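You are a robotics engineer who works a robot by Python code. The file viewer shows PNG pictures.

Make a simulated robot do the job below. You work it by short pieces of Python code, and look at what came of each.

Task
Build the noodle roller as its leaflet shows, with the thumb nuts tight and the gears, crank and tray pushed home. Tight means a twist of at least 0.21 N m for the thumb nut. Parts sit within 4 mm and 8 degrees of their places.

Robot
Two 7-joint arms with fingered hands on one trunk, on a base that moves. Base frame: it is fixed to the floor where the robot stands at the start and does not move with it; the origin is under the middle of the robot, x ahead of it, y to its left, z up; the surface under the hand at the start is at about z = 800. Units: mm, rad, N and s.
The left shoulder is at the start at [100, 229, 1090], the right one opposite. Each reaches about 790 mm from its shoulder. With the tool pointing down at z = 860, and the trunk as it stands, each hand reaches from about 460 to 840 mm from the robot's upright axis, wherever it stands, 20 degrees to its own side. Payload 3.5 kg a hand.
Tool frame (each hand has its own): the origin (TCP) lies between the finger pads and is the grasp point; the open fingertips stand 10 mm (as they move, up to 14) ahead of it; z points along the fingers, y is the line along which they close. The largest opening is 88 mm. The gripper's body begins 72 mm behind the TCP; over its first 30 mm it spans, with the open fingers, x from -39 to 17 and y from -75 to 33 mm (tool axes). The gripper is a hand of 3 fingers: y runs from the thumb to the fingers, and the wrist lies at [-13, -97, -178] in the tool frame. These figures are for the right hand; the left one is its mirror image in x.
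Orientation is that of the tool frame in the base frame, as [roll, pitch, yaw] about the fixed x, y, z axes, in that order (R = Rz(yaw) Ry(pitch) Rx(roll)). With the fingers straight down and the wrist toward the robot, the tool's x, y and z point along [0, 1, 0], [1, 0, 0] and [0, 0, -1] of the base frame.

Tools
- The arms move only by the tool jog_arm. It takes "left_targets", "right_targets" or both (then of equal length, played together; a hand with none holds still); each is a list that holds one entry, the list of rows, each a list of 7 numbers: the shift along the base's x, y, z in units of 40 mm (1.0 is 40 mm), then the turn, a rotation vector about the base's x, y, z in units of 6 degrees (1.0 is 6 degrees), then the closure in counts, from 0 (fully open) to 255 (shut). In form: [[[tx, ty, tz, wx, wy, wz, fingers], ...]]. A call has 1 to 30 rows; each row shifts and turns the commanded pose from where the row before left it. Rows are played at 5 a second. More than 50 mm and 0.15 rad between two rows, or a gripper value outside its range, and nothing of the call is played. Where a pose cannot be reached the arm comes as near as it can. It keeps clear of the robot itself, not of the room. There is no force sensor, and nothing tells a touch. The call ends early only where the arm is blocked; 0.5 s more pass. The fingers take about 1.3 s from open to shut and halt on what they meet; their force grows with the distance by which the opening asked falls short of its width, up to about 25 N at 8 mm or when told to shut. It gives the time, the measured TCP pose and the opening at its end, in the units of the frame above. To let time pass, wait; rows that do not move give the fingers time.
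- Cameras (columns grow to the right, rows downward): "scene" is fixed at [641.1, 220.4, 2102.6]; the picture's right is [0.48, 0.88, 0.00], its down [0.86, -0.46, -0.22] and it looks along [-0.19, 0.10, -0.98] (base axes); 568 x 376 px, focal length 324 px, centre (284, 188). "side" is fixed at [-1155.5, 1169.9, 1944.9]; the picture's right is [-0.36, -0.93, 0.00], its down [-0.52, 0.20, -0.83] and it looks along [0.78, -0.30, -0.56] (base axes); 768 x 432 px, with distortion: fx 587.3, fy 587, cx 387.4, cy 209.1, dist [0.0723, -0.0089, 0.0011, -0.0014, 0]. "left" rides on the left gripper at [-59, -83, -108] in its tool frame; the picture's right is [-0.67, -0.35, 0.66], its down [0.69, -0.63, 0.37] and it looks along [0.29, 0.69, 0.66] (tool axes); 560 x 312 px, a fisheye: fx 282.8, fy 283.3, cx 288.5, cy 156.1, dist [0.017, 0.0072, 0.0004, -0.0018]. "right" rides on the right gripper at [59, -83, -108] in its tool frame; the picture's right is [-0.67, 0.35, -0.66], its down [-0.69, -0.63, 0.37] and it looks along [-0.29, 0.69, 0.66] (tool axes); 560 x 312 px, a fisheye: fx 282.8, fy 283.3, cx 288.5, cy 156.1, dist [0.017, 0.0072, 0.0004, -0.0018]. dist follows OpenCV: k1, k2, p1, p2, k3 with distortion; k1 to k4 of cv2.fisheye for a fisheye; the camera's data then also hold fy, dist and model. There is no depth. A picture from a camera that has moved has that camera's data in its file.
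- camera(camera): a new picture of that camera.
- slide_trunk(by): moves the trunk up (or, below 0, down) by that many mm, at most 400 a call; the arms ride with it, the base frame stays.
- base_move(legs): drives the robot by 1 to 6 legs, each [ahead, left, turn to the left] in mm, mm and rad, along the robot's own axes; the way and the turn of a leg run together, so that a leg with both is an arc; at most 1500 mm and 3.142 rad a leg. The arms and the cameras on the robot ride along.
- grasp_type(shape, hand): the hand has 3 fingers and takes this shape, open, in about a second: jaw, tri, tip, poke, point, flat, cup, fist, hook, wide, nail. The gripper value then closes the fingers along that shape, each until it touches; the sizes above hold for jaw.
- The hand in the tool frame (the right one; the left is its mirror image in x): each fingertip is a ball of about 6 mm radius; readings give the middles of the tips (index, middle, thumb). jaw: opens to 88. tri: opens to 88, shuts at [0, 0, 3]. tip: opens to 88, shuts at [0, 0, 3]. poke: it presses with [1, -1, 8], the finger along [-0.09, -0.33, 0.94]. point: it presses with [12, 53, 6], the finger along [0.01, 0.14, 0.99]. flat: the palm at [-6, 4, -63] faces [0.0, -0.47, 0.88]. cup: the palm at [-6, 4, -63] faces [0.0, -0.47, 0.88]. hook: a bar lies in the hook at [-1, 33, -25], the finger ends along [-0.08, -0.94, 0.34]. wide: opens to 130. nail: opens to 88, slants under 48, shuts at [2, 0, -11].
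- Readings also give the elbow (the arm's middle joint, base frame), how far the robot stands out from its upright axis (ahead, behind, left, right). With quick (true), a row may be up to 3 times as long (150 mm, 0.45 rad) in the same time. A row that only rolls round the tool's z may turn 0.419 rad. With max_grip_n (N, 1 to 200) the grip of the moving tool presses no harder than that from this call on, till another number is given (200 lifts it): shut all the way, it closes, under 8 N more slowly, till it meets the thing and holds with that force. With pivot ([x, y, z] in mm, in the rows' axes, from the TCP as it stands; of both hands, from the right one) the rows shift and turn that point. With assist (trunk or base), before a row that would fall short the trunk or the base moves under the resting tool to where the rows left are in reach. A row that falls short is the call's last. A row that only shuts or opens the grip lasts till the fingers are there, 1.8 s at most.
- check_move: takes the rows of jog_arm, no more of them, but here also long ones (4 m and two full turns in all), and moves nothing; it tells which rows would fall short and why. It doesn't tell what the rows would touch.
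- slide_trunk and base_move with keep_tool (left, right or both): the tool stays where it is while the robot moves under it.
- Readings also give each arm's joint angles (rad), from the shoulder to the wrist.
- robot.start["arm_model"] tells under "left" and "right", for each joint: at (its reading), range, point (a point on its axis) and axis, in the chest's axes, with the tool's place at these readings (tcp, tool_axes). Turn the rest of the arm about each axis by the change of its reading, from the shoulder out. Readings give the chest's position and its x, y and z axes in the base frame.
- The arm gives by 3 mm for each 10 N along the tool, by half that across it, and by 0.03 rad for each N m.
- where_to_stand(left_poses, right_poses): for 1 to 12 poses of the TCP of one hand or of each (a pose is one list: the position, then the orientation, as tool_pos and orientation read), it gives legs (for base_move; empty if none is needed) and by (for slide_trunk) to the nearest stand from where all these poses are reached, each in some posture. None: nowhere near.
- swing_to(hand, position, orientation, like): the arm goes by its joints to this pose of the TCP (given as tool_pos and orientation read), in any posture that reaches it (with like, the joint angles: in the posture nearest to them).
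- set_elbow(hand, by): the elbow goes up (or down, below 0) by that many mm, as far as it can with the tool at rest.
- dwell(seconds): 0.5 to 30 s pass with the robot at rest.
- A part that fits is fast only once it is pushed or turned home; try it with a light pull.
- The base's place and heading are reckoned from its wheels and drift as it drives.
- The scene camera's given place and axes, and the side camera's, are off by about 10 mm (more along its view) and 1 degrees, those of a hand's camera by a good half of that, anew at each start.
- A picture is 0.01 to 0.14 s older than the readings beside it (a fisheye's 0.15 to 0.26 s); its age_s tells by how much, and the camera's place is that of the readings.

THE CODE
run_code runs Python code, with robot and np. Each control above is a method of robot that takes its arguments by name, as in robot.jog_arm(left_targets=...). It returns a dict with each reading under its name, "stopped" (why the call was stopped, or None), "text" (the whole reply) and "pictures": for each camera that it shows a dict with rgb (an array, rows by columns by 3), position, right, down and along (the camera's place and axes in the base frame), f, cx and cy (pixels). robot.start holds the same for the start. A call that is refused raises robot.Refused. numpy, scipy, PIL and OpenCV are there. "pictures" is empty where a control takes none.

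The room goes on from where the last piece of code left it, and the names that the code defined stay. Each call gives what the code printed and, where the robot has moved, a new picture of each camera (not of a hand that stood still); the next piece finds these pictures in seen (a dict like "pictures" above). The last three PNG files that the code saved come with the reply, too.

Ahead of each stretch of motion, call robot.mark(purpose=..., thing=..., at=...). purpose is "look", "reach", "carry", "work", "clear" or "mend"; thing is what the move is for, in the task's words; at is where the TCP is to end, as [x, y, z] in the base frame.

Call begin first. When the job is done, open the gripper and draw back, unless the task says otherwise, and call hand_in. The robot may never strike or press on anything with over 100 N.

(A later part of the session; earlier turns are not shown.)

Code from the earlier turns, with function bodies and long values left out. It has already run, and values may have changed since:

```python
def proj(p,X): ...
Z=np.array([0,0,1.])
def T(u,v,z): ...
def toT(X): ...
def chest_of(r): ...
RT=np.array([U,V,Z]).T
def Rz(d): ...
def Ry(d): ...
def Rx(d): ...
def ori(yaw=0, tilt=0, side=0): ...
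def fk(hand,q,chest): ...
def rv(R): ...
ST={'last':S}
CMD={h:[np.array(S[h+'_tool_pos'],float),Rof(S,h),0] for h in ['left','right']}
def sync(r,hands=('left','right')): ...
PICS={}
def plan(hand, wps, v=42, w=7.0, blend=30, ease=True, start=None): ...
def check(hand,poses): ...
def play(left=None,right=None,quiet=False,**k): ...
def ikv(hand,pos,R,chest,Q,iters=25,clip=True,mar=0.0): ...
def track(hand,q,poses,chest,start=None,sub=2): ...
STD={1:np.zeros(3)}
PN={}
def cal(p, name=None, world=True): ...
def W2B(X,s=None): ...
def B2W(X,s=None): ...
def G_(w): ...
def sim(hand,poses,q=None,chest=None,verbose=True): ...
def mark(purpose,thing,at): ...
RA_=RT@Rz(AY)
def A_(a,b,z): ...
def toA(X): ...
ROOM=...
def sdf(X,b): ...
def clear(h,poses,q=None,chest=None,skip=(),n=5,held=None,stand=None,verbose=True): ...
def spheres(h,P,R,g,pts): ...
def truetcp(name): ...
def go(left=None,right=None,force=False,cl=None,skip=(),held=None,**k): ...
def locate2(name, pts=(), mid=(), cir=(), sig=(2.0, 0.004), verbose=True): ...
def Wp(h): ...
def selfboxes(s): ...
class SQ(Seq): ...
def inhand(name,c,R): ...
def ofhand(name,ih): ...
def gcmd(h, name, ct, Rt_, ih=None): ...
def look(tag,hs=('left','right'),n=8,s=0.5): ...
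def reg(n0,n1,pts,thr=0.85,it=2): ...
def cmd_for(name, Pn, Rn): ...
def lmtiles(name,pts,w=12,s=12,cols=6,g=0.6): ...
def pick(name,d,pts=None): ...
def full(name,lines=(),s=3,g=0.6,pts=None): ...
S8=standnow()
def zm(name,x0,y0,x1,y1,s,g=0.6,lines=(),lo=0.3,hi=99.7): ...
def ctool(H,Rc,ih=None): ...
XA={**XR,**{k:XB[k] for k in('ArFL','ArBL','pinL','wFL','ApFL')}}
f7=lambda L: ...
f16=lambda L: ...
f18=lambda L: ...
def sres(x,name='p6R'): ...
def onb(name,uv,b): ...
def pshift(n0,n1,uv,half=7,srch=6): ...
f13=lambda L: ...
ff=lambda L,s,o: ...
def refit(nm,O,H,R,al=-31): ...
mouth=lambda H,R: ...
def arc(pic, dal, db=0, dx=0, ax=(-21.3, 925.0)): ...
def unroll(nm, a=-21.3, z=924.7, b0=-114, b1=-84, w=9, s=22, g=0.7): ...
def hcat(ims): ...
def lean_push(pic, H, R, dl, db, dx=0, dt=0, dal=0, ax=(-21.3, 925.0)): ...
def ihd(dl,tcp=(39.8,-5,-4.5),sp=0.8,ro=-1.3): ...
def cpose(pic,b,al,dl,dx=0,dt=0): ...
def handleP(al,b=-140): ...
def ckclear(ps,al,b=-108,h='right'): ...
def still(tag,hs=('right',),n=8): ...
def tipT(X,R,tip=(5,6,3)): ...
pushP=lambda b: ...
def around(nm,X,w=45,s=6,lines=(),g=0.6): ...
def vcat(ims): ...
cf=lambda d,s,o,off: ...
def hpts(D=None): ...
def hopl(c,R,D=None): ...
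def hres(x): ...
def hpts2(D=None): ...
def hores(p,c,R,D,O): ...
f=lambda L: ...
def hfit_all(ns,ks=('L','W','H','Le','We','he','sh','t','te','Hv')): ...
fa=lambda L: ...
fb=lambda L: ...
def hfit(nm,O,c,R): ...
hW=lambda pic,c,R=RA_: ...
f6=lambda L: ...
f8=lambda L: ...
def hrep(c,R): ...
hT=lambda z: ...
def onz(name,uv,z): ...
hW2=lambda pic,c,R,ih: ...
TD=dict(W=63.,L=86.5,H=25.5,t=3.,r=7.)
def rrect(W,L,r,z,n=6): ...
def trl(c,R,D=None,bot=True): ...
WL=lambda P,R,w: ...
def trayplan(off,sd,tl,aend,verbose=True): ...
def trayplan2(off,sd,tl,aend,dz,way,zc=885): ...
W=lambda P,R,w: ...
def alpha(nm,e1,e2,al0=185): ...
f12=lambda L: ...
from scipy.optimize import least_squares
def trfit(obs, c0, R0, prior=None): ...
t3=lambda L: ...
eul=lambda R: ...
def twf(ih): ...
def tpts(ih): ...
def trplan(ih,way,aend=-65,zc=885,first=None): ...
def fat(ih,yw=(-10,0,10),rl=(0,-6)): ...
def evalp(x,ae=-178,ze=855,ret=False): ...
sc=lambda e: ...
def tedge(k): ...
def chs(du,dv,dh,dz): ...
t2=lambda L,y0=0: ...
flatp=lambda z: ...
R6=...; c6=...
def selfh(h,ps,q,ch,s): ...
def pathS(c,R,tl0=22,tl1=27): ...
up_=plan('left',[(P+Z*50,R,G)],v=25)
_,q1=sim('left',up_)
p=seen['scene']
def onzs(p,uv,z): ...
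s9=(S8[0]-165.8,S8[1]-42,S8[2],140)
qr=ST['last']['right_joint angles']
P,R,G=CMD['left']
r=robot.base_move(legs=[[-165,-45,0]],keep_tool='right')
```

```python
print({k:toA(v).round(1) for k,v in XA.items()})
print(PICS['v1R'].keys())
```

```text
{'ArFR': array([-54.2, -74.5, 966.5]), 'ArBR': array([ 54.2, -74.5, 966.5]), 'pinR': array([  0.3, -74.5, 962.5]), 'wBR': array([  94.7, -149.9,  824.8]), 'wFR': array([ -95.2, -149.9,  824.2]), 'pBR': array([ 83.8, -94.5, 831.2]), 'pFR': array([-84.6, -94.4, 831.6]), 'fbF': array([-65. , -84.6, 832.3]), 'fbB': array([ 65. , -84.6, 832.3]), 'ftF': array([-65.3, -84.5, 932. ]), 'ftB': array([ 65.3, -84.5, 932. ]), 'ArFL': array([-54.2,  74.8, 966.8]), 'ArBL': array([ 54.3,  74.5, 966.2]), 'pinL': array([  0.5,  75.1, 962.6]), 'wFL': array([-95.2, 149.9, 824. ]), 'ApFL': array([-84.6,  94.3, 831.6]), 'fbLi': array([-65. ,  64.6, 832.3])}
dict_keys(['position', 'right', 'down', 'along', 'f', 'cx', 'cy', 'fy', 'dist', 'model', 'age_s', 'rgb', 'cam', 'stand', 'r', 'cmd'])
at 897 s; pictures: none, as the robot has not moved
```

```python
r=ST['last'];sync(r);ST['stand']=9;STD[9]=STD[8].copy()
still('w7',('left','right'))
LM={k:(XA[k],Z) for k in ['ArFR','ArBR','pinR','wBR','wFR','pFR','ArFL','ApFL','fbLi','fbF']}
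reg('v1R','w6R',LM)
reg('v1R','w7R',LM)
print(PN['v1R'],PN['w6R'],PN['w7R'])
for n in('v1R','w6R','w7R'): print(n,toT(cal(n)['position']).round(1))
lmtiles('w7R',{k:v[0] for k,v in LM.items()},cols=5).save('a.png')
```

```text
locate w6R [1.1 1.4 0.2] [ 0.12 -0.26 -0.12] [ 0.   0.  -0.2 -0.3  0.  -0.   0.  -0.  -0.2 -0.   0.1 -0.   0.2 -0.1  0.1  0.3 -0.2  0.2]
['ArFR', 'ArBR', 'pinR', 'wBR', 'wFR', 'pFR', 'ArFL', 'fbLi', 'fbF']
locate w7R [1.3 1.8 0.5] [ 0.12 -0.11 -0.3 ] [ 0.  -0.1 -0.1 -0.  -0.  -0.1 -0.1  0.   0.  -0.2  0.   0.3  0.  -0.  -0.   0.1  0.   0. ]
['ArFR', 'ArBR', 'pinR', 'wBR', 'wFR', 'pFR', 'ArFL', 'fbLi', 'fbF']
[ 0.56488831  0.15339481 -0.68622638  0.00121768 -0.0022481  -0.00190295] [ 0.63179558  1.64288157  0.1794224   0.00215627 -0.00446603 -0.00201599] [ 0.70703159  2.10484273  0.54991406  0.00210859 -0.00189404 -0.00529129]
v1R [ 330.5   64.6 1119.5]
w6R [ 330.1   64.3 1120.2]
w7R [ 329.    64.1 1120.3]
at 897 s; pictures: a.png
```

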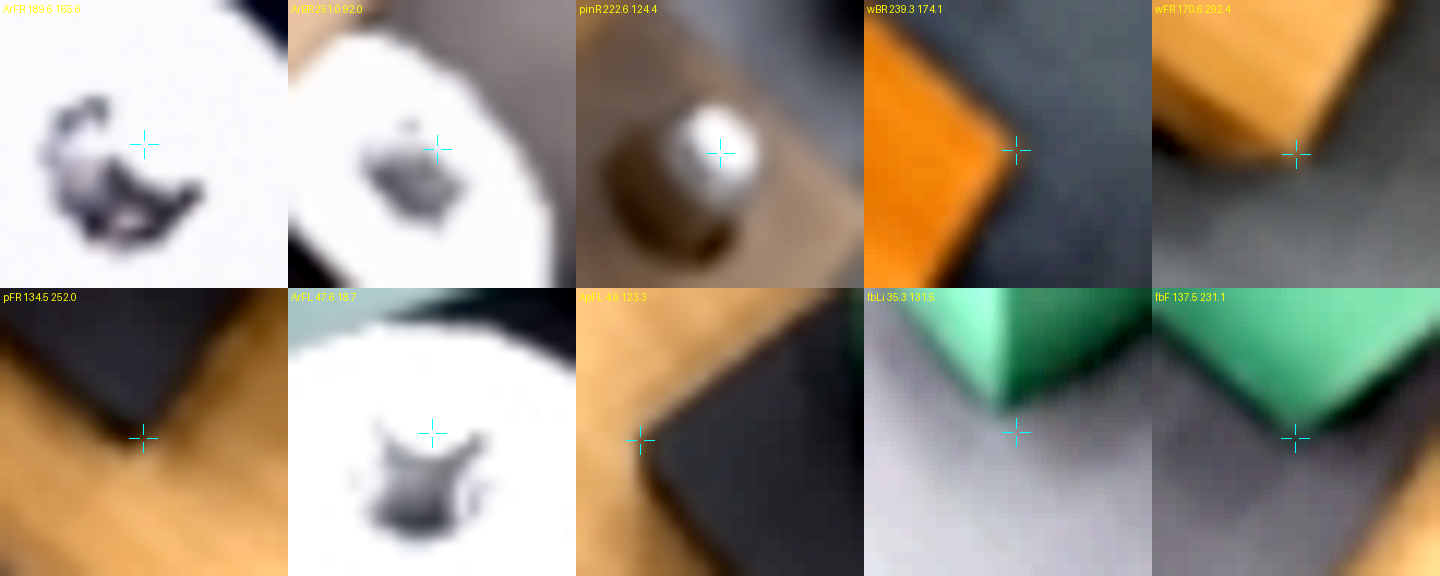

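```python
S9=(S8[0]-165.8,S8[1]-42,S8[2],140)
c7=T(283,132,800);R7=RT@Rz(-109)
a,b=pathS(c7,R7,tl0=22)
ps=plan('left',[WL(B2W(a[0][0])+Z*3,ori(-19,22,0),30)],v=30)
print(selfh('left',ps,ST['last']['left_joint angles'],chest_of(ST['last']),S9))
ROOM['tray']=(c7+Z*12.75,np.array([63,86.5,12.75]),R7)
mark('reach','tray',a[1][0])
go(left=ps,cl=10)
look('w8',('left','right'))
vcat([full('w8L',trl(c7,R7),s=2,pts=XA),full('w8R',trl(c7,R7),s=2)]).save('a.png')
```

```text
(56, 'cam', 1)
left ok rows 10 min margin 0.45 j4 row 1 err 0.0 camgap 102 max dq 0.12 elbow zmin 983 end elb [ 19. 507. 983.] q [ 0.69  0.43 -1.24  1.93  0.17 -1.51  1.73]
  clear: [('tray', (19, 'thumb', 9)), ('table', (41, 'thumb', 9)), ('mill', (141, 'wrist', 0)), ('ring', (152, 'wrist', 0))]
t 899.6 stopped None base [-286.2, 107.1, 0.27] chest [-294.2, 104.5, 1209.6]
left T [175.9 142.  853.4] err [-0.9 -1.  -0.6] rot err [ 0.15 -0.09  0.18] w 29.4 elb [  2. 495. 977.] q [ 0.67  0.42 -1.23  1.93  0.16 -1.52  1.71]
left settled [201.8 159.  853.8] err [-0.8 -0.7 -0.2] [ 0.15 -0.31  0.08]
at 900 s; pictures: scene, left, side, a.png
```

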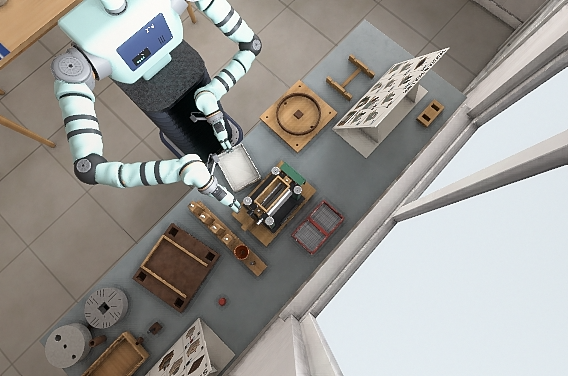

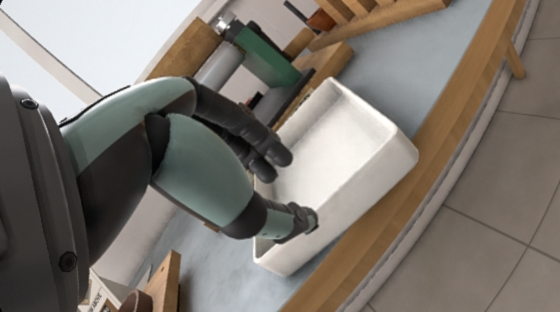

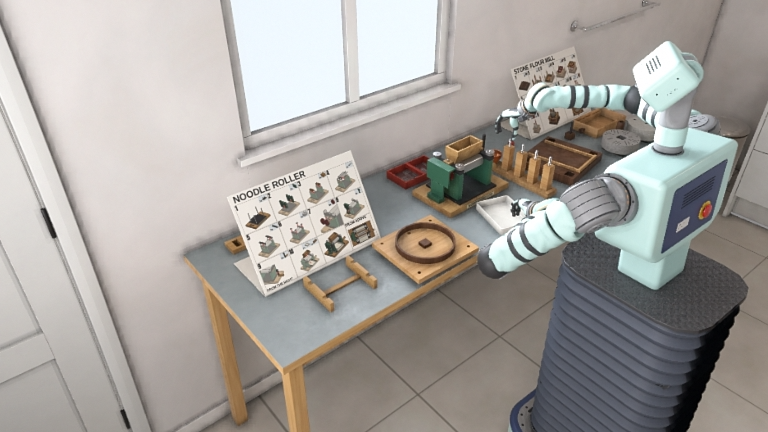

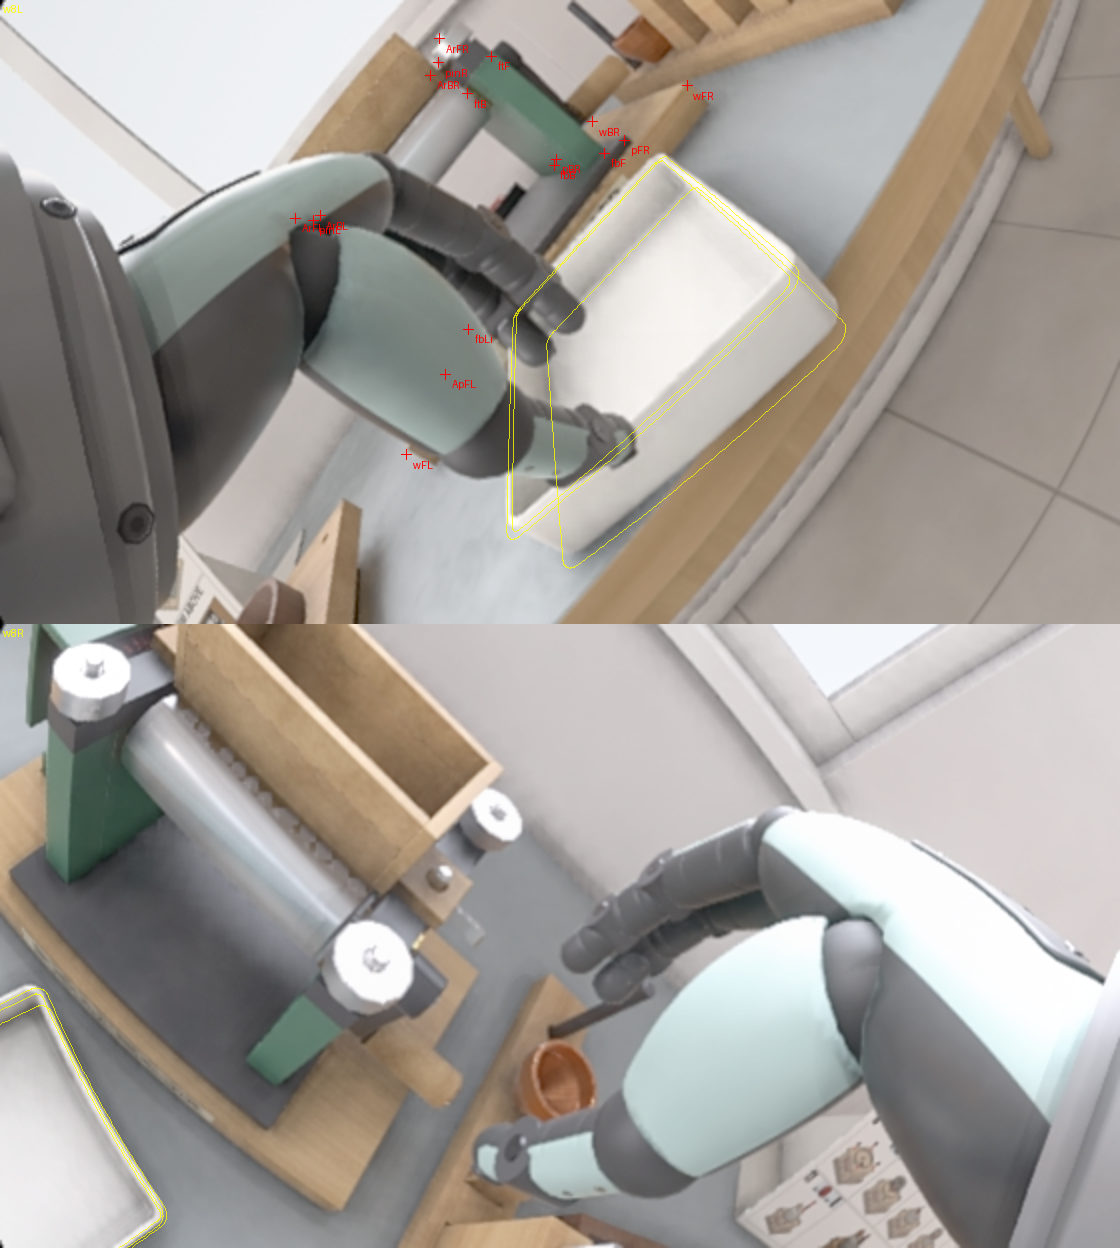

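```python
reg('v1R','w8R',LM)
zm('w8L',240,60,440,290,5,g=1.0).save('a.png')
lmtiles('w8L',{k:XA[k] for k in ['ArFR','wFR','pFR','ftF','wFL']},cols=5).save('b.png')
zm('w8R',0,170,100,312,7,g=1.0).save('c.png')
```

```text
locate w8R [1.1 0.2 0.2] [ 0.19 -0.12 -0.2 ] [-0.  -0.1  0.  -0.  -0.  -0.  -0.2 -0.  -0.  -0.   0.2  0.2  0.  -0.1  0.   0.2 -0.  -0.1]
['ArFR', 'ArBR', 'pinR', 'wBR', 'wFR', 'pFR', 'ArFL', 'fbLi', 'fbF']
at 900 s; pictures: a.png, b.png, c.png
```

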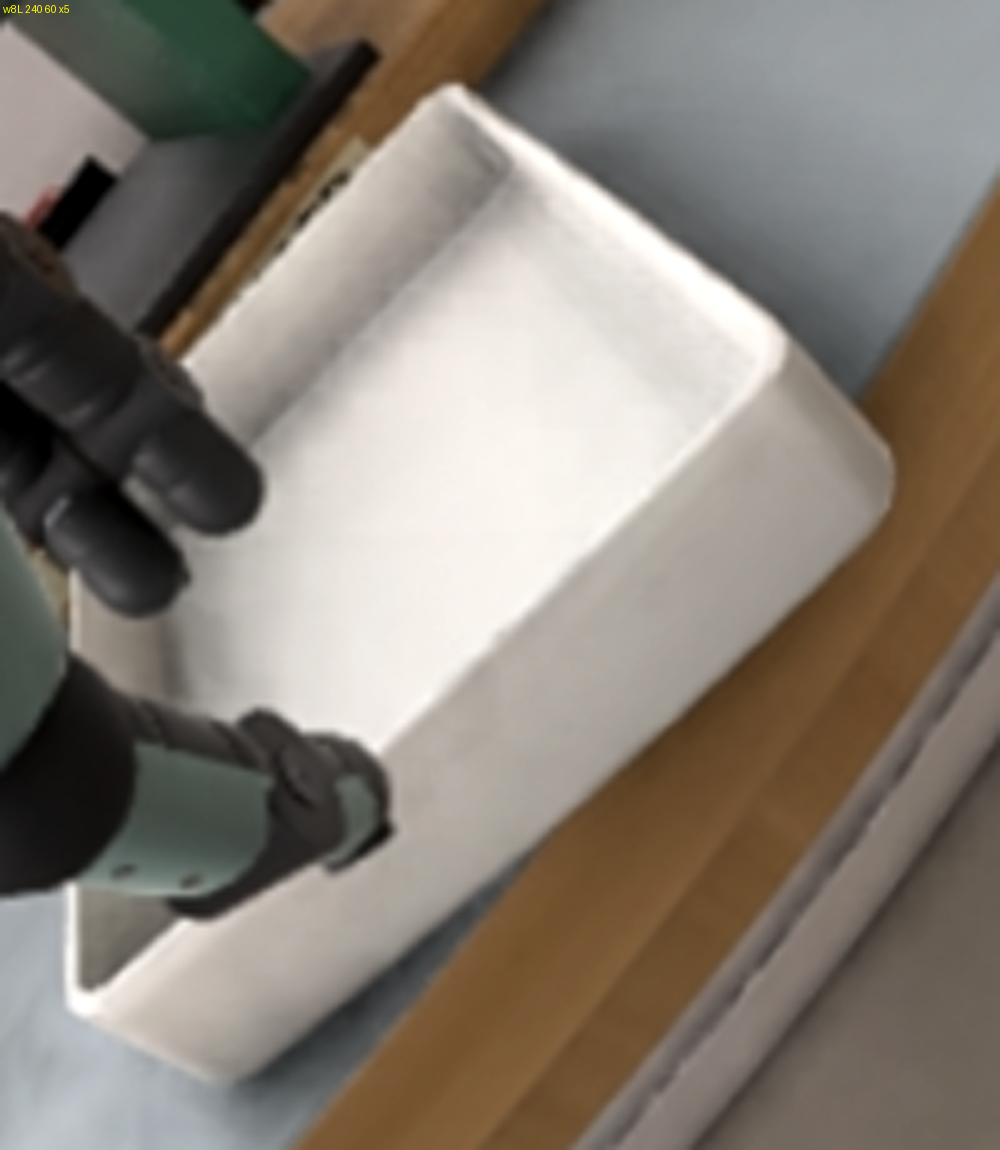

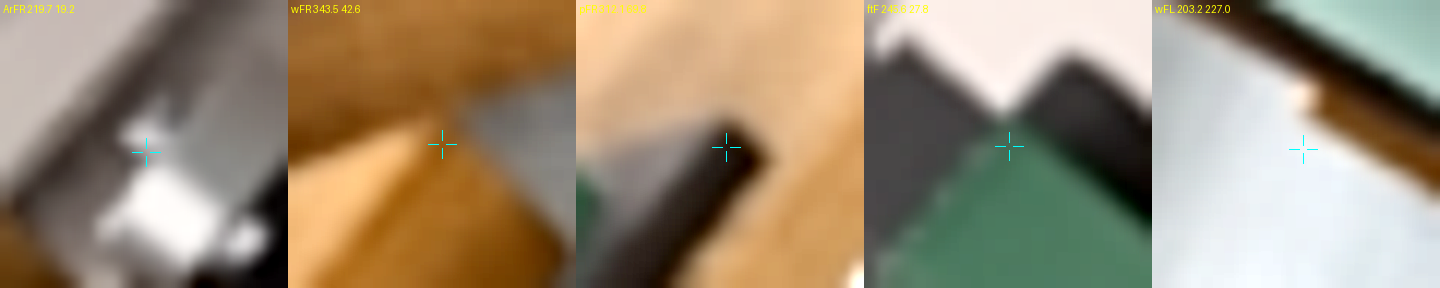

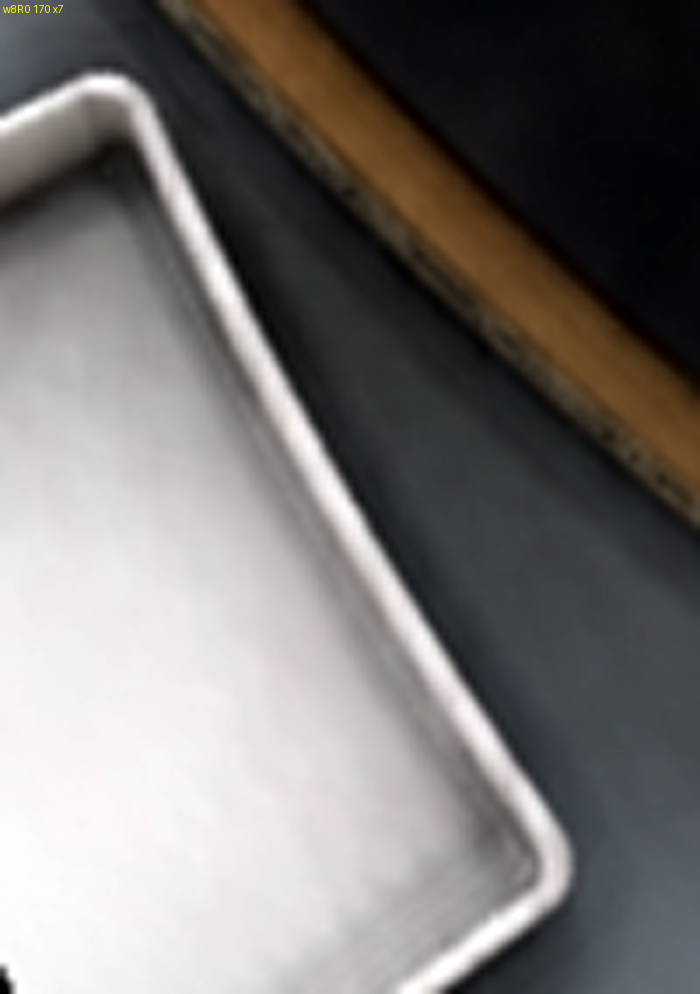

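```python
ob_=pick('w8L',{'wFR':(0.1,-2.2),'pFR':(-0.2,-2.7),'ftF':(-0.5,-2.5),'wFL':(-0.9,-4.0)},XA)
locate2('w8L',pts=[(XA[k],uv,1.0 if k!='wFL' else 0.4) for k,uv in ob_.items()],sig=(2.0,0.005))
tz=lambda L,x0,y0,s:[(np.array(a,float)+.5)/s-.5+[x0,y0] for a in L]
ob8={'w8L':{'rb':tz([(260,1066),(400,957),(550,833),(700,698),(860,540)],240,60,5),'rt':tz([(130,985),(420,722),(600,548),(740,410)],240,60,5),'ft':tz([(500,112),(620,202),(750,302)],240,60,5),'lt':tz([(410,110),(300,232),(200,342)],240,60,5),'nt':tz([(68,600),(66,900),(66,980)],240,60,5)},
     'w8R':{'lt':tz([(175,140),(262,322),(370,525),(470,685),(545,800)],0,170,7),'nt':tz([(5,118),(60,87)],0,170,7),'ft':tz([(450,988),(530,930)],0,170,7)}}
def trfitD(obs,c0,R0,free=('W','L','H')):
    D0=dict(TD)
    def r_(x):
        for i,k in enumerate(free): TD[k]=D0[k]+x[3+i]
        c=c0+[x[0],x[1],0];R=Rz(x[2])@R0;o=[]
        for nm,E in obs.items():
            p=cal(nm)
            for k,px in E.items():
                e=tedge(k)@R.T+c;L=proj(p,np.linspace(e[0]-0.1*(e[1]-e[0]),e[1]+0.1*(e[1]-e[0]),200))
                for a in px:
                    d=np.linalg.norm(L-a,axis=1);i=min(d.argmin(),198);t=L[i+1]-L[i];t/=np.linalg.norm(t);o.append(t[0]*(a[1]-L[i][1])-t[1]*(a[0]-L[i][0]))
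        return np.array(o)
    s=least_squares(r_,np.zeros(3+len(free)));r_(s.x);D=dict(TD);TD.update(D0);print('rms',np.sqrt(np.mean(s.fun**2)).round(2),{k:round(v,1) for k,v in D.items()});x=s.x
    return c0+[x[0],x[1],0],Rz(x[2])@R0,D
for o in ({'w8L':ob8['w8L']},ob8):
    c8,R8,D8=trfitD(o,c7,R7);print(toT(c8).round(1),eul(RT.T@R8),'rear wall',toT(c8+R8@[0,-D8['L']+1.5,0]).round(1))
print(toT(truetcp('w8L')[0]).round(1),toT(B2W(CMD['left'][0])).round(1))
vcat([full('w8L',trl(c8,R8,D8),s=2),full('w8R',trl(c8,R8,D8),s=2)]).save('a.png')
```

```text
locate w8L [-0.2  1.  -1.5] [ 0.1  -0.15 -0.24] [-0.3 -0.2 -0.1  0.2  0.3 -0.1  0.1  0.5]
rms 0.36 {'W': np.float64(63.5), 'L': np.float64(87.0), 'H': np.float64(25.5), 't': 3.0, 'r': 7.0}
[286.9 131.4 800. ] [-107.6    0.     0. ] rear wall [205.4 157.3 800. ]
rms 0.46 {'W': np.float64(63.4), 'L': np.float64(84.8), 'H': np.float64(25.9), 't': 3.0, 'r': 7.0}
[284.6 131.9 800. ] [-107.7    0.     0. ] rear wall [205.2 157.3 800. ]
[201.3 160.4 851.9] [202.6 159.7 854. ]
at 900 s; pictures: a.png
```

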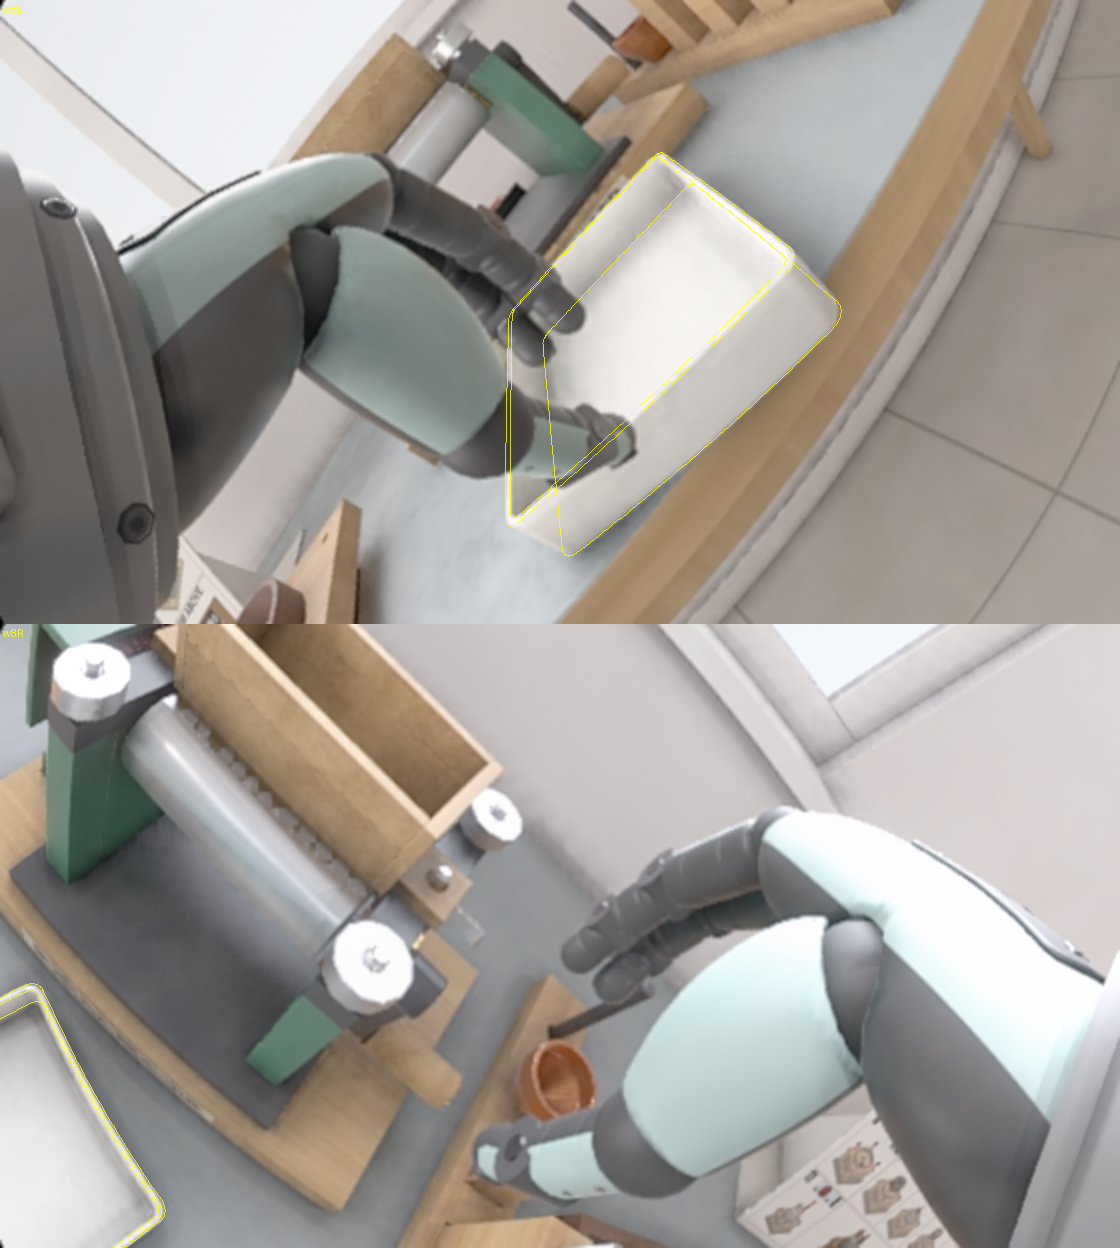

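```python
TD.update(W=63.3,L=85.0,H=25.7)
Rg=ori(-17.7,22,0);Pg=c8+R8@[0,-83.5,15]-Rg[:,2]*[1,1,0]*3
Pc,Rc=cmd_for('w8L',Pg,Rg);print(toT(B2W(Pc)).round(1))
ps=plan('left',[(Pc+Z*16,Rc,G_(28)),(Pc,Rc,G_(22))],v=16)
mark('reach','tray',Pc)
go(left=ps,skip=('tray',))
play(left=[(Pc,Rc,255)])
look('w9',('left','right'));print(ST['last']['left_fingertips'])
vcat([full('w9L',trl(c8,R8),s=2),full('w9R',trl(c8,R8),s=2)]).save('a.png')
```

```text
[205.3 156.9 817.1]
left ok rows 4 min margin 0.61 j4 row 0 err 0.1 camgap 102 max dq 0.04 elbow zmin 974 end elb [ 11. 499. 974.] q [ 0.67  0.39 -1.28  1.8   0.07 -1.41  1.76]
  clear: [('table', (9, 'thumb', 3)), ('mill', (148, 'fore', 3)), ('ring', (152, 'fore', 3)), ('wood', (164, 'fing', 3))]
t 901.4 stopped None base [-286.2, 107.1, 0.27] chest [-294.3, 104.5, 1209.7]
left T [178.3 138.5 816.2] err [-1.  -1.6 -0.9] rot err [ 0.29 -0.31 -0.4 ] w 23.0 elb [ -5. 490. 975.] q [ 0.66  0.39 -1.28  1.81  0.06 -1.43  1.76]
t 902.9 stopped None base [-286.2, 107.1, 0.27] chest [-294.3, 104.5, 1209.7]
left T [178.2 138.7 815.9] err [-1.2 -1.4 -1.2] rot err [ 0.39 -0.04 -0.34] w 0.5 elb [ -5. 490. 975.] q [ 0.66  0.39 -1.28  1.81  0.07 -1.43  1.76]
left settled [203.9 156.8 815.4] err [-1.3 -0.  -1.7] [ 0.48 -0.11 -0.31]
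[[-5.1, 1.2, 3.1], [9.1, 3.1, 3.3], [0.8, -8.3, 2.5]]
at 903 s; pictures: scene, left, side, a.png
```

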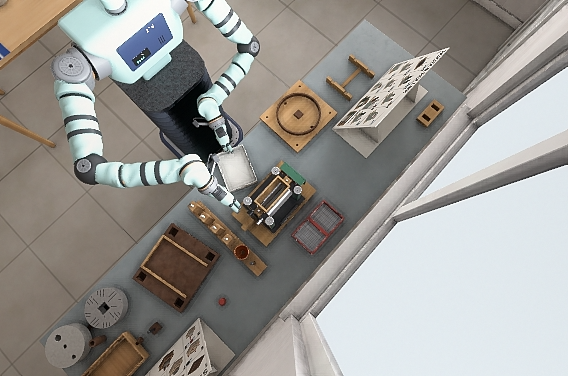

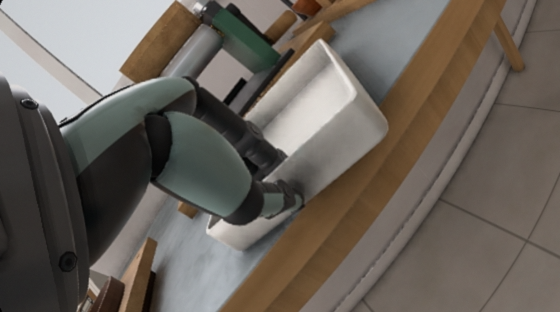

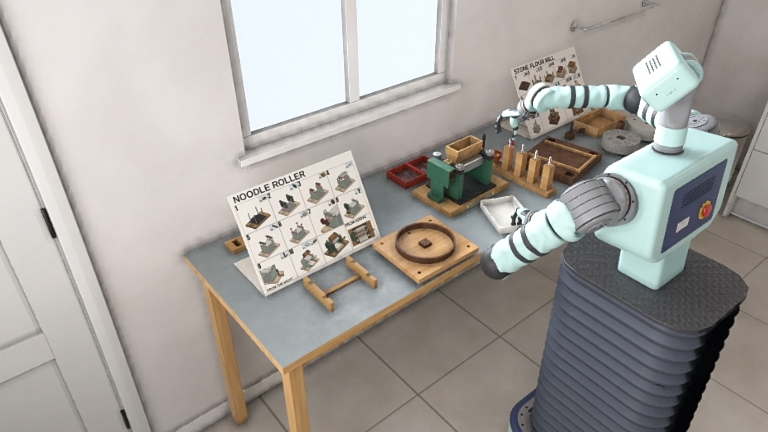

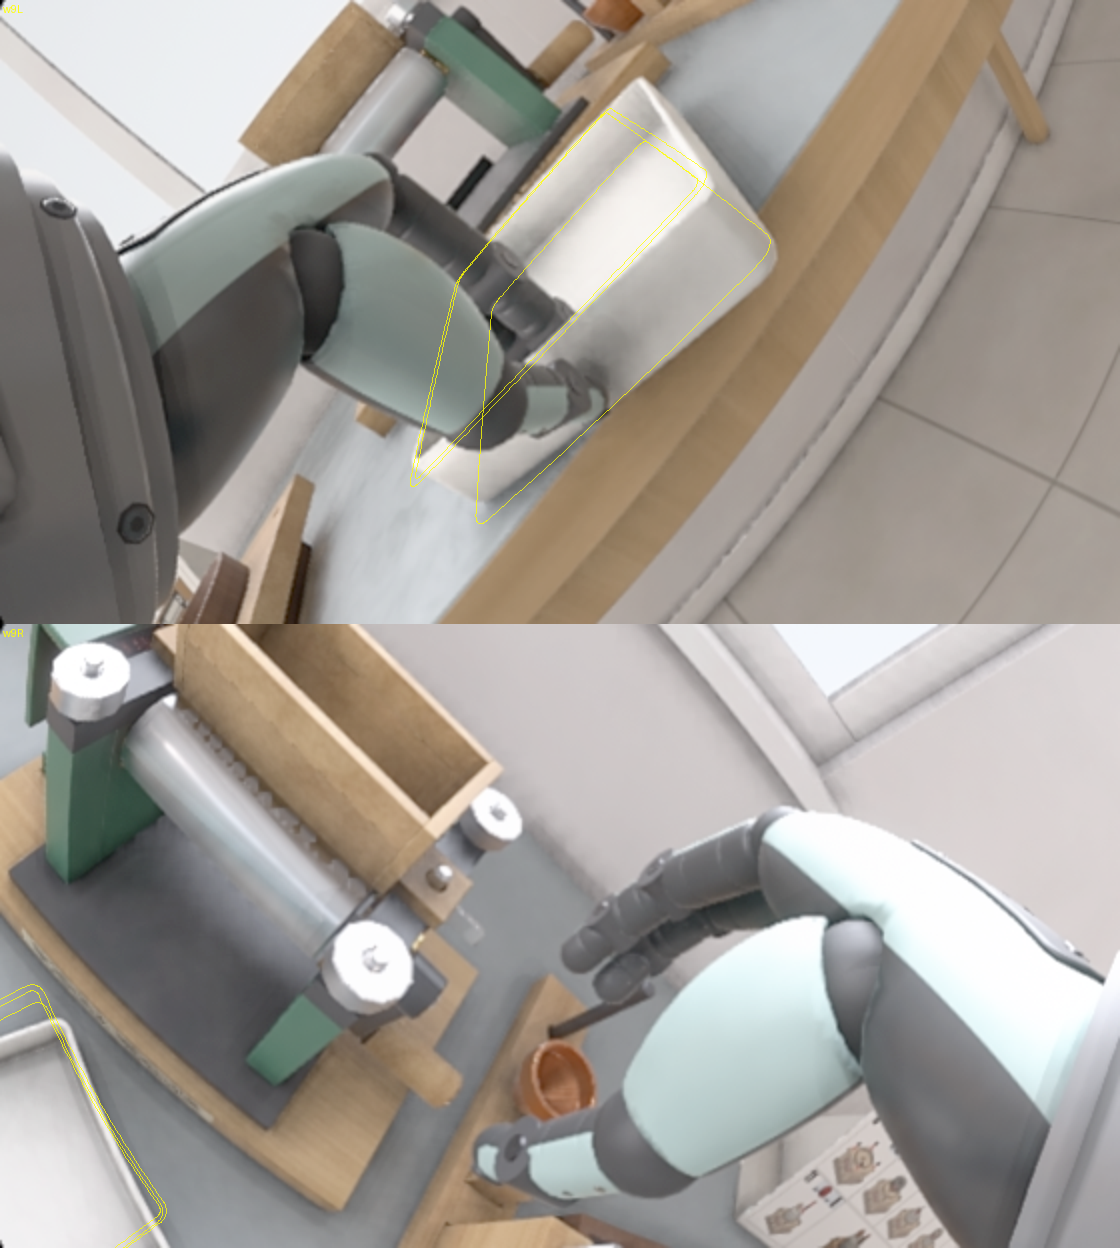

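```python
reg('v1R','w9R',LM);PN['w9L']=PN['w8L'].copy()
hcat([zm('w9L',190,25,400,265,4,g=1.0),zm('w9R',0,170,100,312,6,g=1.0)]).save('a.png')
lmtiles('w9L',{k:XA[k] for k in ['ArFR','wFR','pFR','ftF','wFL']},cols=5).save('b.png')
```

```text
locate w9R [1.3 0.1 0.4] [ 0.19 -0.18 -0.18] [ 0.  -0.1  0.   0.1  0.  -0.1 -0.2  0.   0.  -0.   0.   0.   0.  -0.1  0.1  0.3  0.   0. ]
['ArFR', 'ArBR', 'pinR', 'wBR', 'wFR', 'pFR', 'ArFL', 'fbLi', 'fbF']
at 903 s; pictures: a.png, b.png
```

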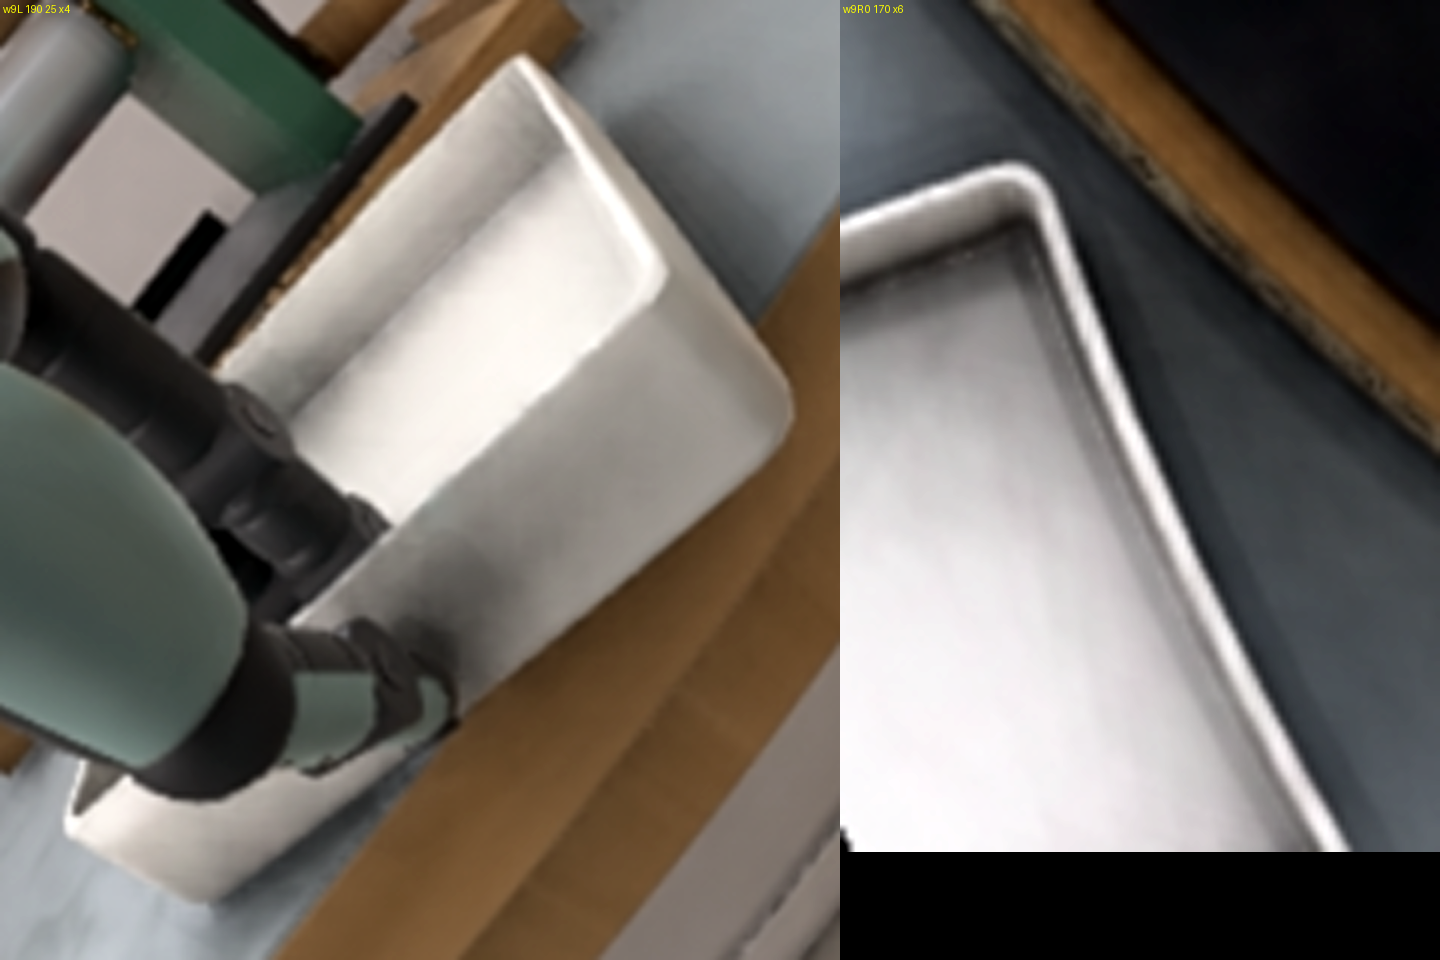

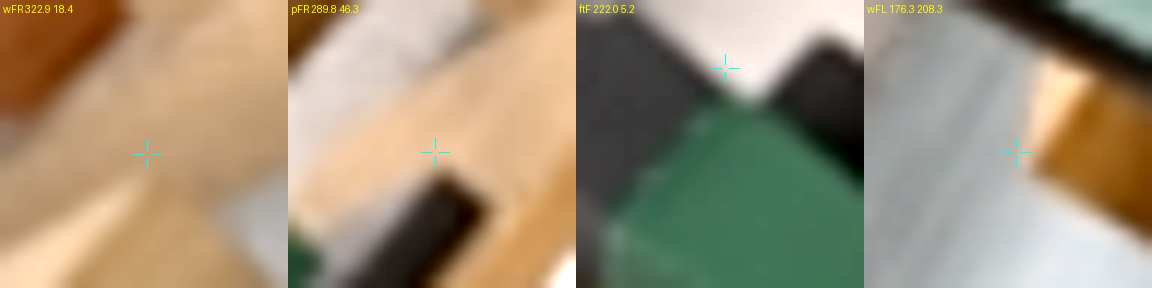

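```python
ob_=pick('w9L',{'wFR':(0.6,1.4),'pFR':(0.7,1.4),'ftF':(1.3,2.6),'wFL':(1.0,1.7)},XA)
locate2('w9L',pts=[(XA[k],uv,1.0) for k,uv in ob_.items()],sig=(2.0,0.005))
ob9={'w9L':{'rb':tz([(240,882),(360,797),(520,668),(650,558),(760,465)],190,25,4),'rt':tz([(300,617),(420,508),(540,398),(630,318)],190,25,4),'ft':tz([(545,85),(600,170),(650,240)],190,25,4),'fb':tz([(600,135),(690,255),(770,355)],190,25,4),'lt':tz([(490,85),(380,195),(250,340)],190,25,4),'nt':tz([(77,775),(70,805)],190,25,4)},
     'w9R':{'lt':tz([(1068-840,230),(1130-840,390),(1220-840,600),(1330-840,820)],0,170,6),'nt':tz([(10,213),(120,175)],0,170,6)}}
c9,R9=trfit(ob9,c8,Rz(-8)@R8)
def rep(nm,c,R):
    print('tray',toA(c).round(1),'ypr',eul(RA_.T@R@Rz(90)),'corners z',[(np.array([x,y,0])@R.T+c)[2].round(1) for y in (-85,85) for x in(-63,63)],'lead',toA(c+R@[0,85,0]).round(1),'rear',toA(c+R@[0,-85,0]).round(1))
    Pt,Rt=truetcp(nm);ih=inhand(nm,c,R);print(' tcp in tray',(R.T@(Pt-c)).round(1),'tool z in tray',(R.T@Rt[:,2]).round(3),'tool y in tray',(R.T@Rt[:,1]).round(3));return ih
TI9=rep('w9L',c9,R9)
vcat([full('w9L',trl(c9,R9),s=2),full('w9R',trl(c9,R9),s=2)]).save('a.png')
```

```text
locate w9L [-0.5  1.1 -0.8] [-0.02  0.11 -0.06] [ 0.1  0.3  0.1  0.3 -0.5 -0.7  0.2 -0. ]
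rms 0.58
tray [-213.8   -0.2  800.8] ypr [-26.4   0.   -0. ] corners z [np.float64(800.8), np.float64(800.9), np.float64(800.8), np.float64(800.8)] lead [-137.6  -38.1  800.8] rear [-289.9   37.6  800.9]
 tcp in tray [  2.1 -83.5  14. ] tool z in tray [-0.055  0.37  -0.927] tool y in tray [-0.117  0.92   0.374]
at 903 s; pictures: a.png
```

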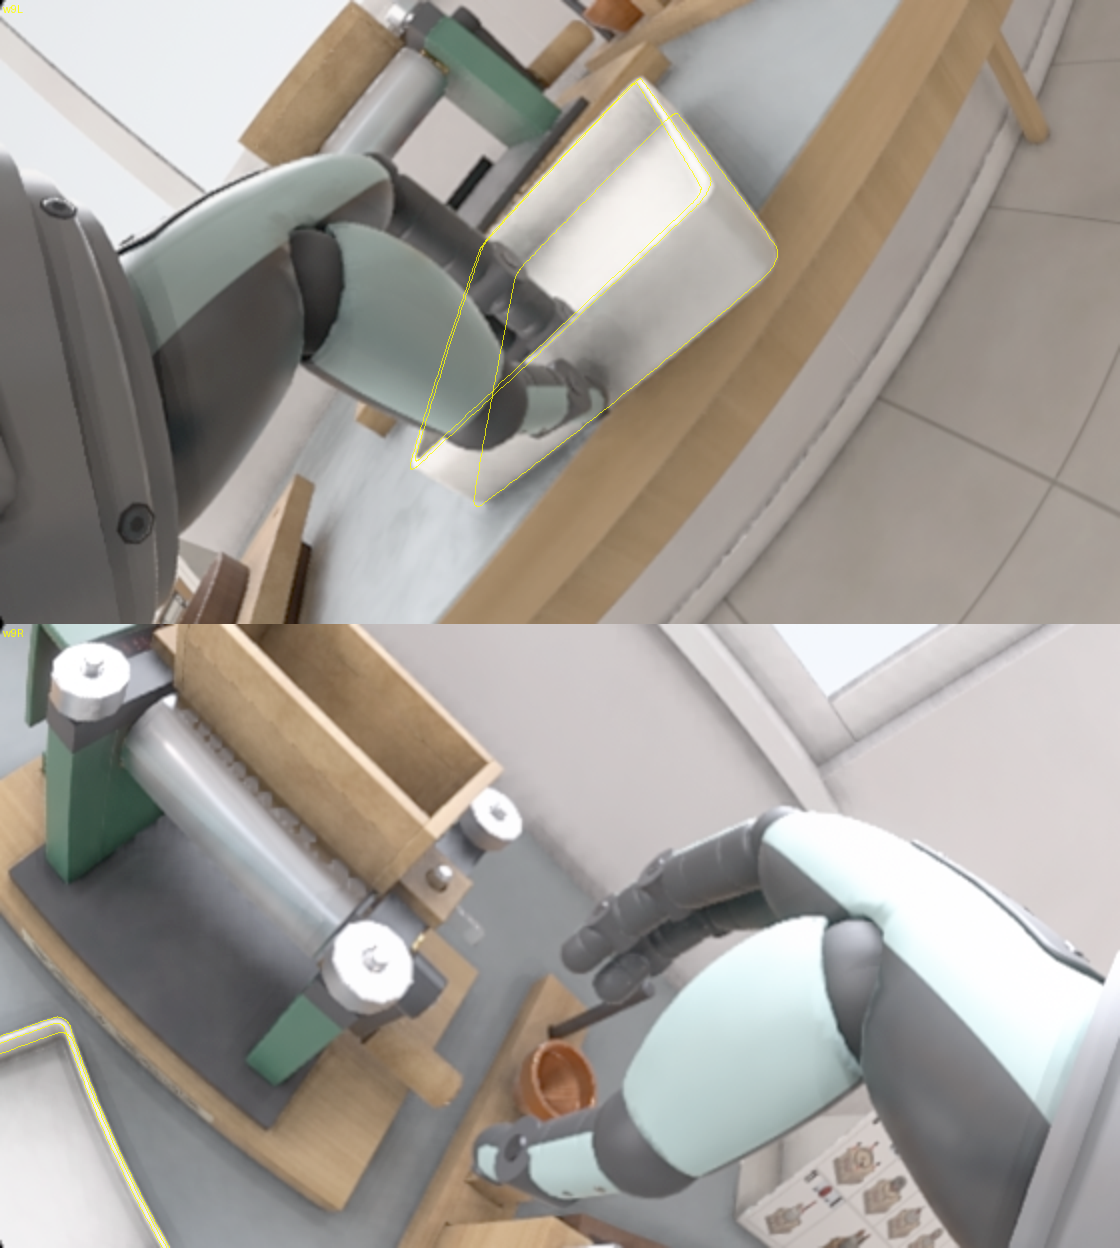

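```python
def trcmd(nm,ih,rear,yaw=0,pitch=0,roll=0):
    # pitch>0: leading end up ; roll>0: left side lower ; rear: A-coordinates of the middle of the rear bottom edge
    R=RA_@Rz(yaw)@Ry(-pitch)@Rx(-roll)@Rz(-90);c=A_(*rear)+R@[0,85,0];P,Rr=gcmd('left',nm,c,R,ih=ih);return P,Rr,255
w1=trcmd('w9L',TI9,(-291,33,812),-24,4,2.5);w2=trcmd('w9L',TI9,(-288,0,838),0,6,3.5)
ps=plan('left',[w1,w2],v=16,w=5,blend=10)
print(selfh('left',ps,ST['last']['left_joint angles'],chest_of(ST['last']),S9))
mark('carry','tray',W2B(A_(-92,0,846)))
go(left=ps,skip=('tray',),held=tpts(TI9))
look('x1',('left','right'));print(ST['last']['left_fingertips'])
PN['x1L']=PN['w9L'].copy();PN['x1R']=PN['w9R'].copy()
vcat([full('x1L',trl(*ofhand('x1L',TI9)),s=2),full('x1R',trl(*ofhand('x1L',TI9)),s=2)]).save('a.png')
```

```text
(0, 'fore', 6)
left NOT OK rows 7 min margin 0.40 j2 row 6 err 0.0 camgap 102 max dq 0.10 elbow zmin 938 end elb [-42. 393. 938.] q [ 0.51 -0.   -1.1   1.61 -0.14 -1.85  2.  ]
  clear: [('table', (7, 'held', 0)), ('wood', (15, 'held', 1)), ('plate', (25, 'held', 2)), ('frameL', (50, 'held', 4))]
Traceback (most recent call last):
  File "code616", line 8, in <module>
    go(left=ps,skip=('tray',),held=tpts(TI9))
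    ~~^^^^^^^^^^^^^^^^^^^^^^^^^^^^^^^^^^^^^^^
  File "code78", line 10, in go
    if not ok and not force: raise RuntimeError('path not ok')
                             ^^^^^^^^^^^^^^^^^^^^^^^^^^^^^^^^^
RuntimeError: path not ok
at 903 s; pictures: scene, side
```

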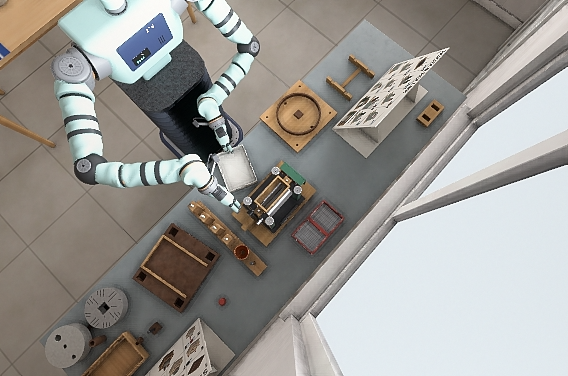

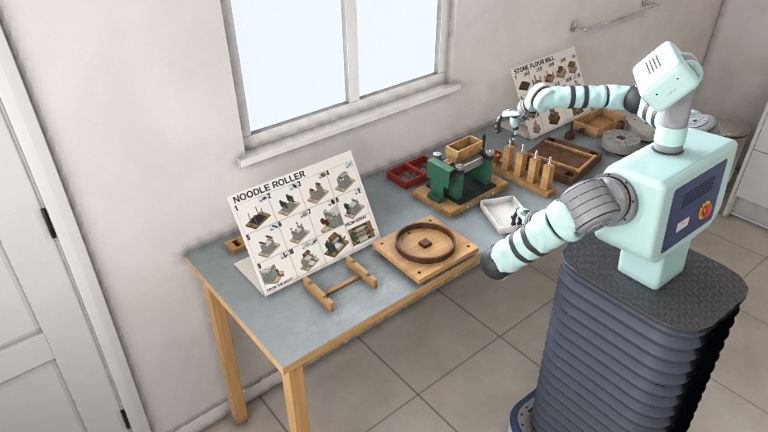

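```python
ch=chest_of(ST['last']);q0=np.array(ST['last']['left_joint angles']);P_,R_=fk('left',q0,ch)[:2]
def elbow_up(h,q,ch,by):
    P_,R_,pts,_=fk(h,q,ch);z0=pts[3][2];q=np.array(q,float)
    for it in range(200):
        f0=fk(h,q,ch);J=[];E=[]
        for j in range(7):
            d=q.copy();d[j]+=1e-4;f=fk(h,d,ch);J.append(np.r_[(f[0]-f0[0])/300,rv(f[1]@f0[1].T)]/1e-4);E.append((f[2][3][2]-f0[2][3][2])/1e-4)
        n=np.linalg.svd(np.array(J).T)[2][-1];s=np.sign(n@np.array(E))*np.sign(by)
        q=ikv(h,P_,R_,ch,(q+0.02*s*n)[None],6,False)[0][0]
        if abs(fk(h,q,ch)[2][3][2]-z0)>=abs(by): break
    return q
ins=plan('left',[trcmd('w9L',TI9,(-250,0,834),0,4,0),trcmd('w9L',TI9,(-88,0,832.5),0,0,0)],v=25,start=ps[-1])
for by in (1,50,80,110):
    q=elbow_up('left',q0,ch,by);print(by,q.round(2),selfh('left',ps+ins,q,ch,S9));sim('left',ps+ins,q=q);clear('left',ps+ins,q=q,skip=('tray',))
print(check('left',ps+ins))
```

```text
1 [ 0.67  0.4  -1.29  1.81  0.08 -1.43  1.77] (2, 'fore', 6)
left NOT OK rows 17 min margin 0.29 j2 row 16 err 0.0 camgap 102 max dq 0.16 elbow zmin 938 end elb [  70.  321. 1055.] q [ 1.1  -0.11 -0.97  0.67  0.09 -1.23  1.83]
  clear: [('plate', (7, 'thumb', 16)), ('table', (12, 'thumb', 0)), ('wood', (13, 'thumb', 16)), ('rollF2', (24, 'knuck', 16)), ('rollF', (28, 'fing', 16))]
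50 [ 0.92  0.44 -1.54  1.81  0.21 -1.53  2.08] (40, 'fore', 6)
left ok rows 17 min margin 0.34 j2 row 16 err 0.0 camgap 102 max dq 0.17 elbow zmin 966 end elb [  84.  325. 1074.] q [ 1.2  -0.07 -1.25  0.67  0.34 -1.24  1.97]
  clear: [('plate', (7, 'thumb', 16)), ('table', (12, 'thumb', 0)), ('wood', (13, 'thumb', 16)), ('rollF2', (24, 'knuck', 16)), ('rollF', (28, 'fing', 16))]
80 [ 1.06  0.43 -1.68  1.81  0.29 -1.57  2.25] (55, 'wrist', 4)
left ok rows 17 min margin 0.35 j2 row 16 err 0.1 camgap 102 max dq 0.17 elbow zmin 986 end elb [  90.  324. 1085.] q [ 1.26 -0.05 -1.4   0.67  0.47 -1.24  2.04]
  clear: [('plate', (7, 'thumb', 16)), ('table', (12, 'thumb', 0)), ('wood', (13, 'thumb', 16)), ('rollF2', (24, 'knuck', 16)), ('rollF', (28, 'fing', 16))]
110 [ 1.2   0.4  -1.83  1.81  0.37 -1.6   2.43] (55, 'wrist', 4)
left ok rows 17 min margin 0.36 j2 row 16 err 0.1 camgap 102 max dq 0.17 elbow zmin 1011 end elb [  95.  322. 1096.] q [ 1.31 -0.05 -1.54  0.67  0.6  -1.23  2.1 ]
  clear: [('plate', (7, 'thumb', 16)), ('table', (12, 'thumb', 0)), ('wood', (13, 'thumb', 16)), ('rollF2', (24, 'knuck', 16)), ('rollF', (28, 'fing', 16))]
every row is in reach
left fingertips at the last pose, as now bent (base frame): [[333.0, 211.0, 846.0], [329.0, 224.0, 847.0], [323.0, 213.0, 844.0]]
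at 903 s; pictures: scene, side
```

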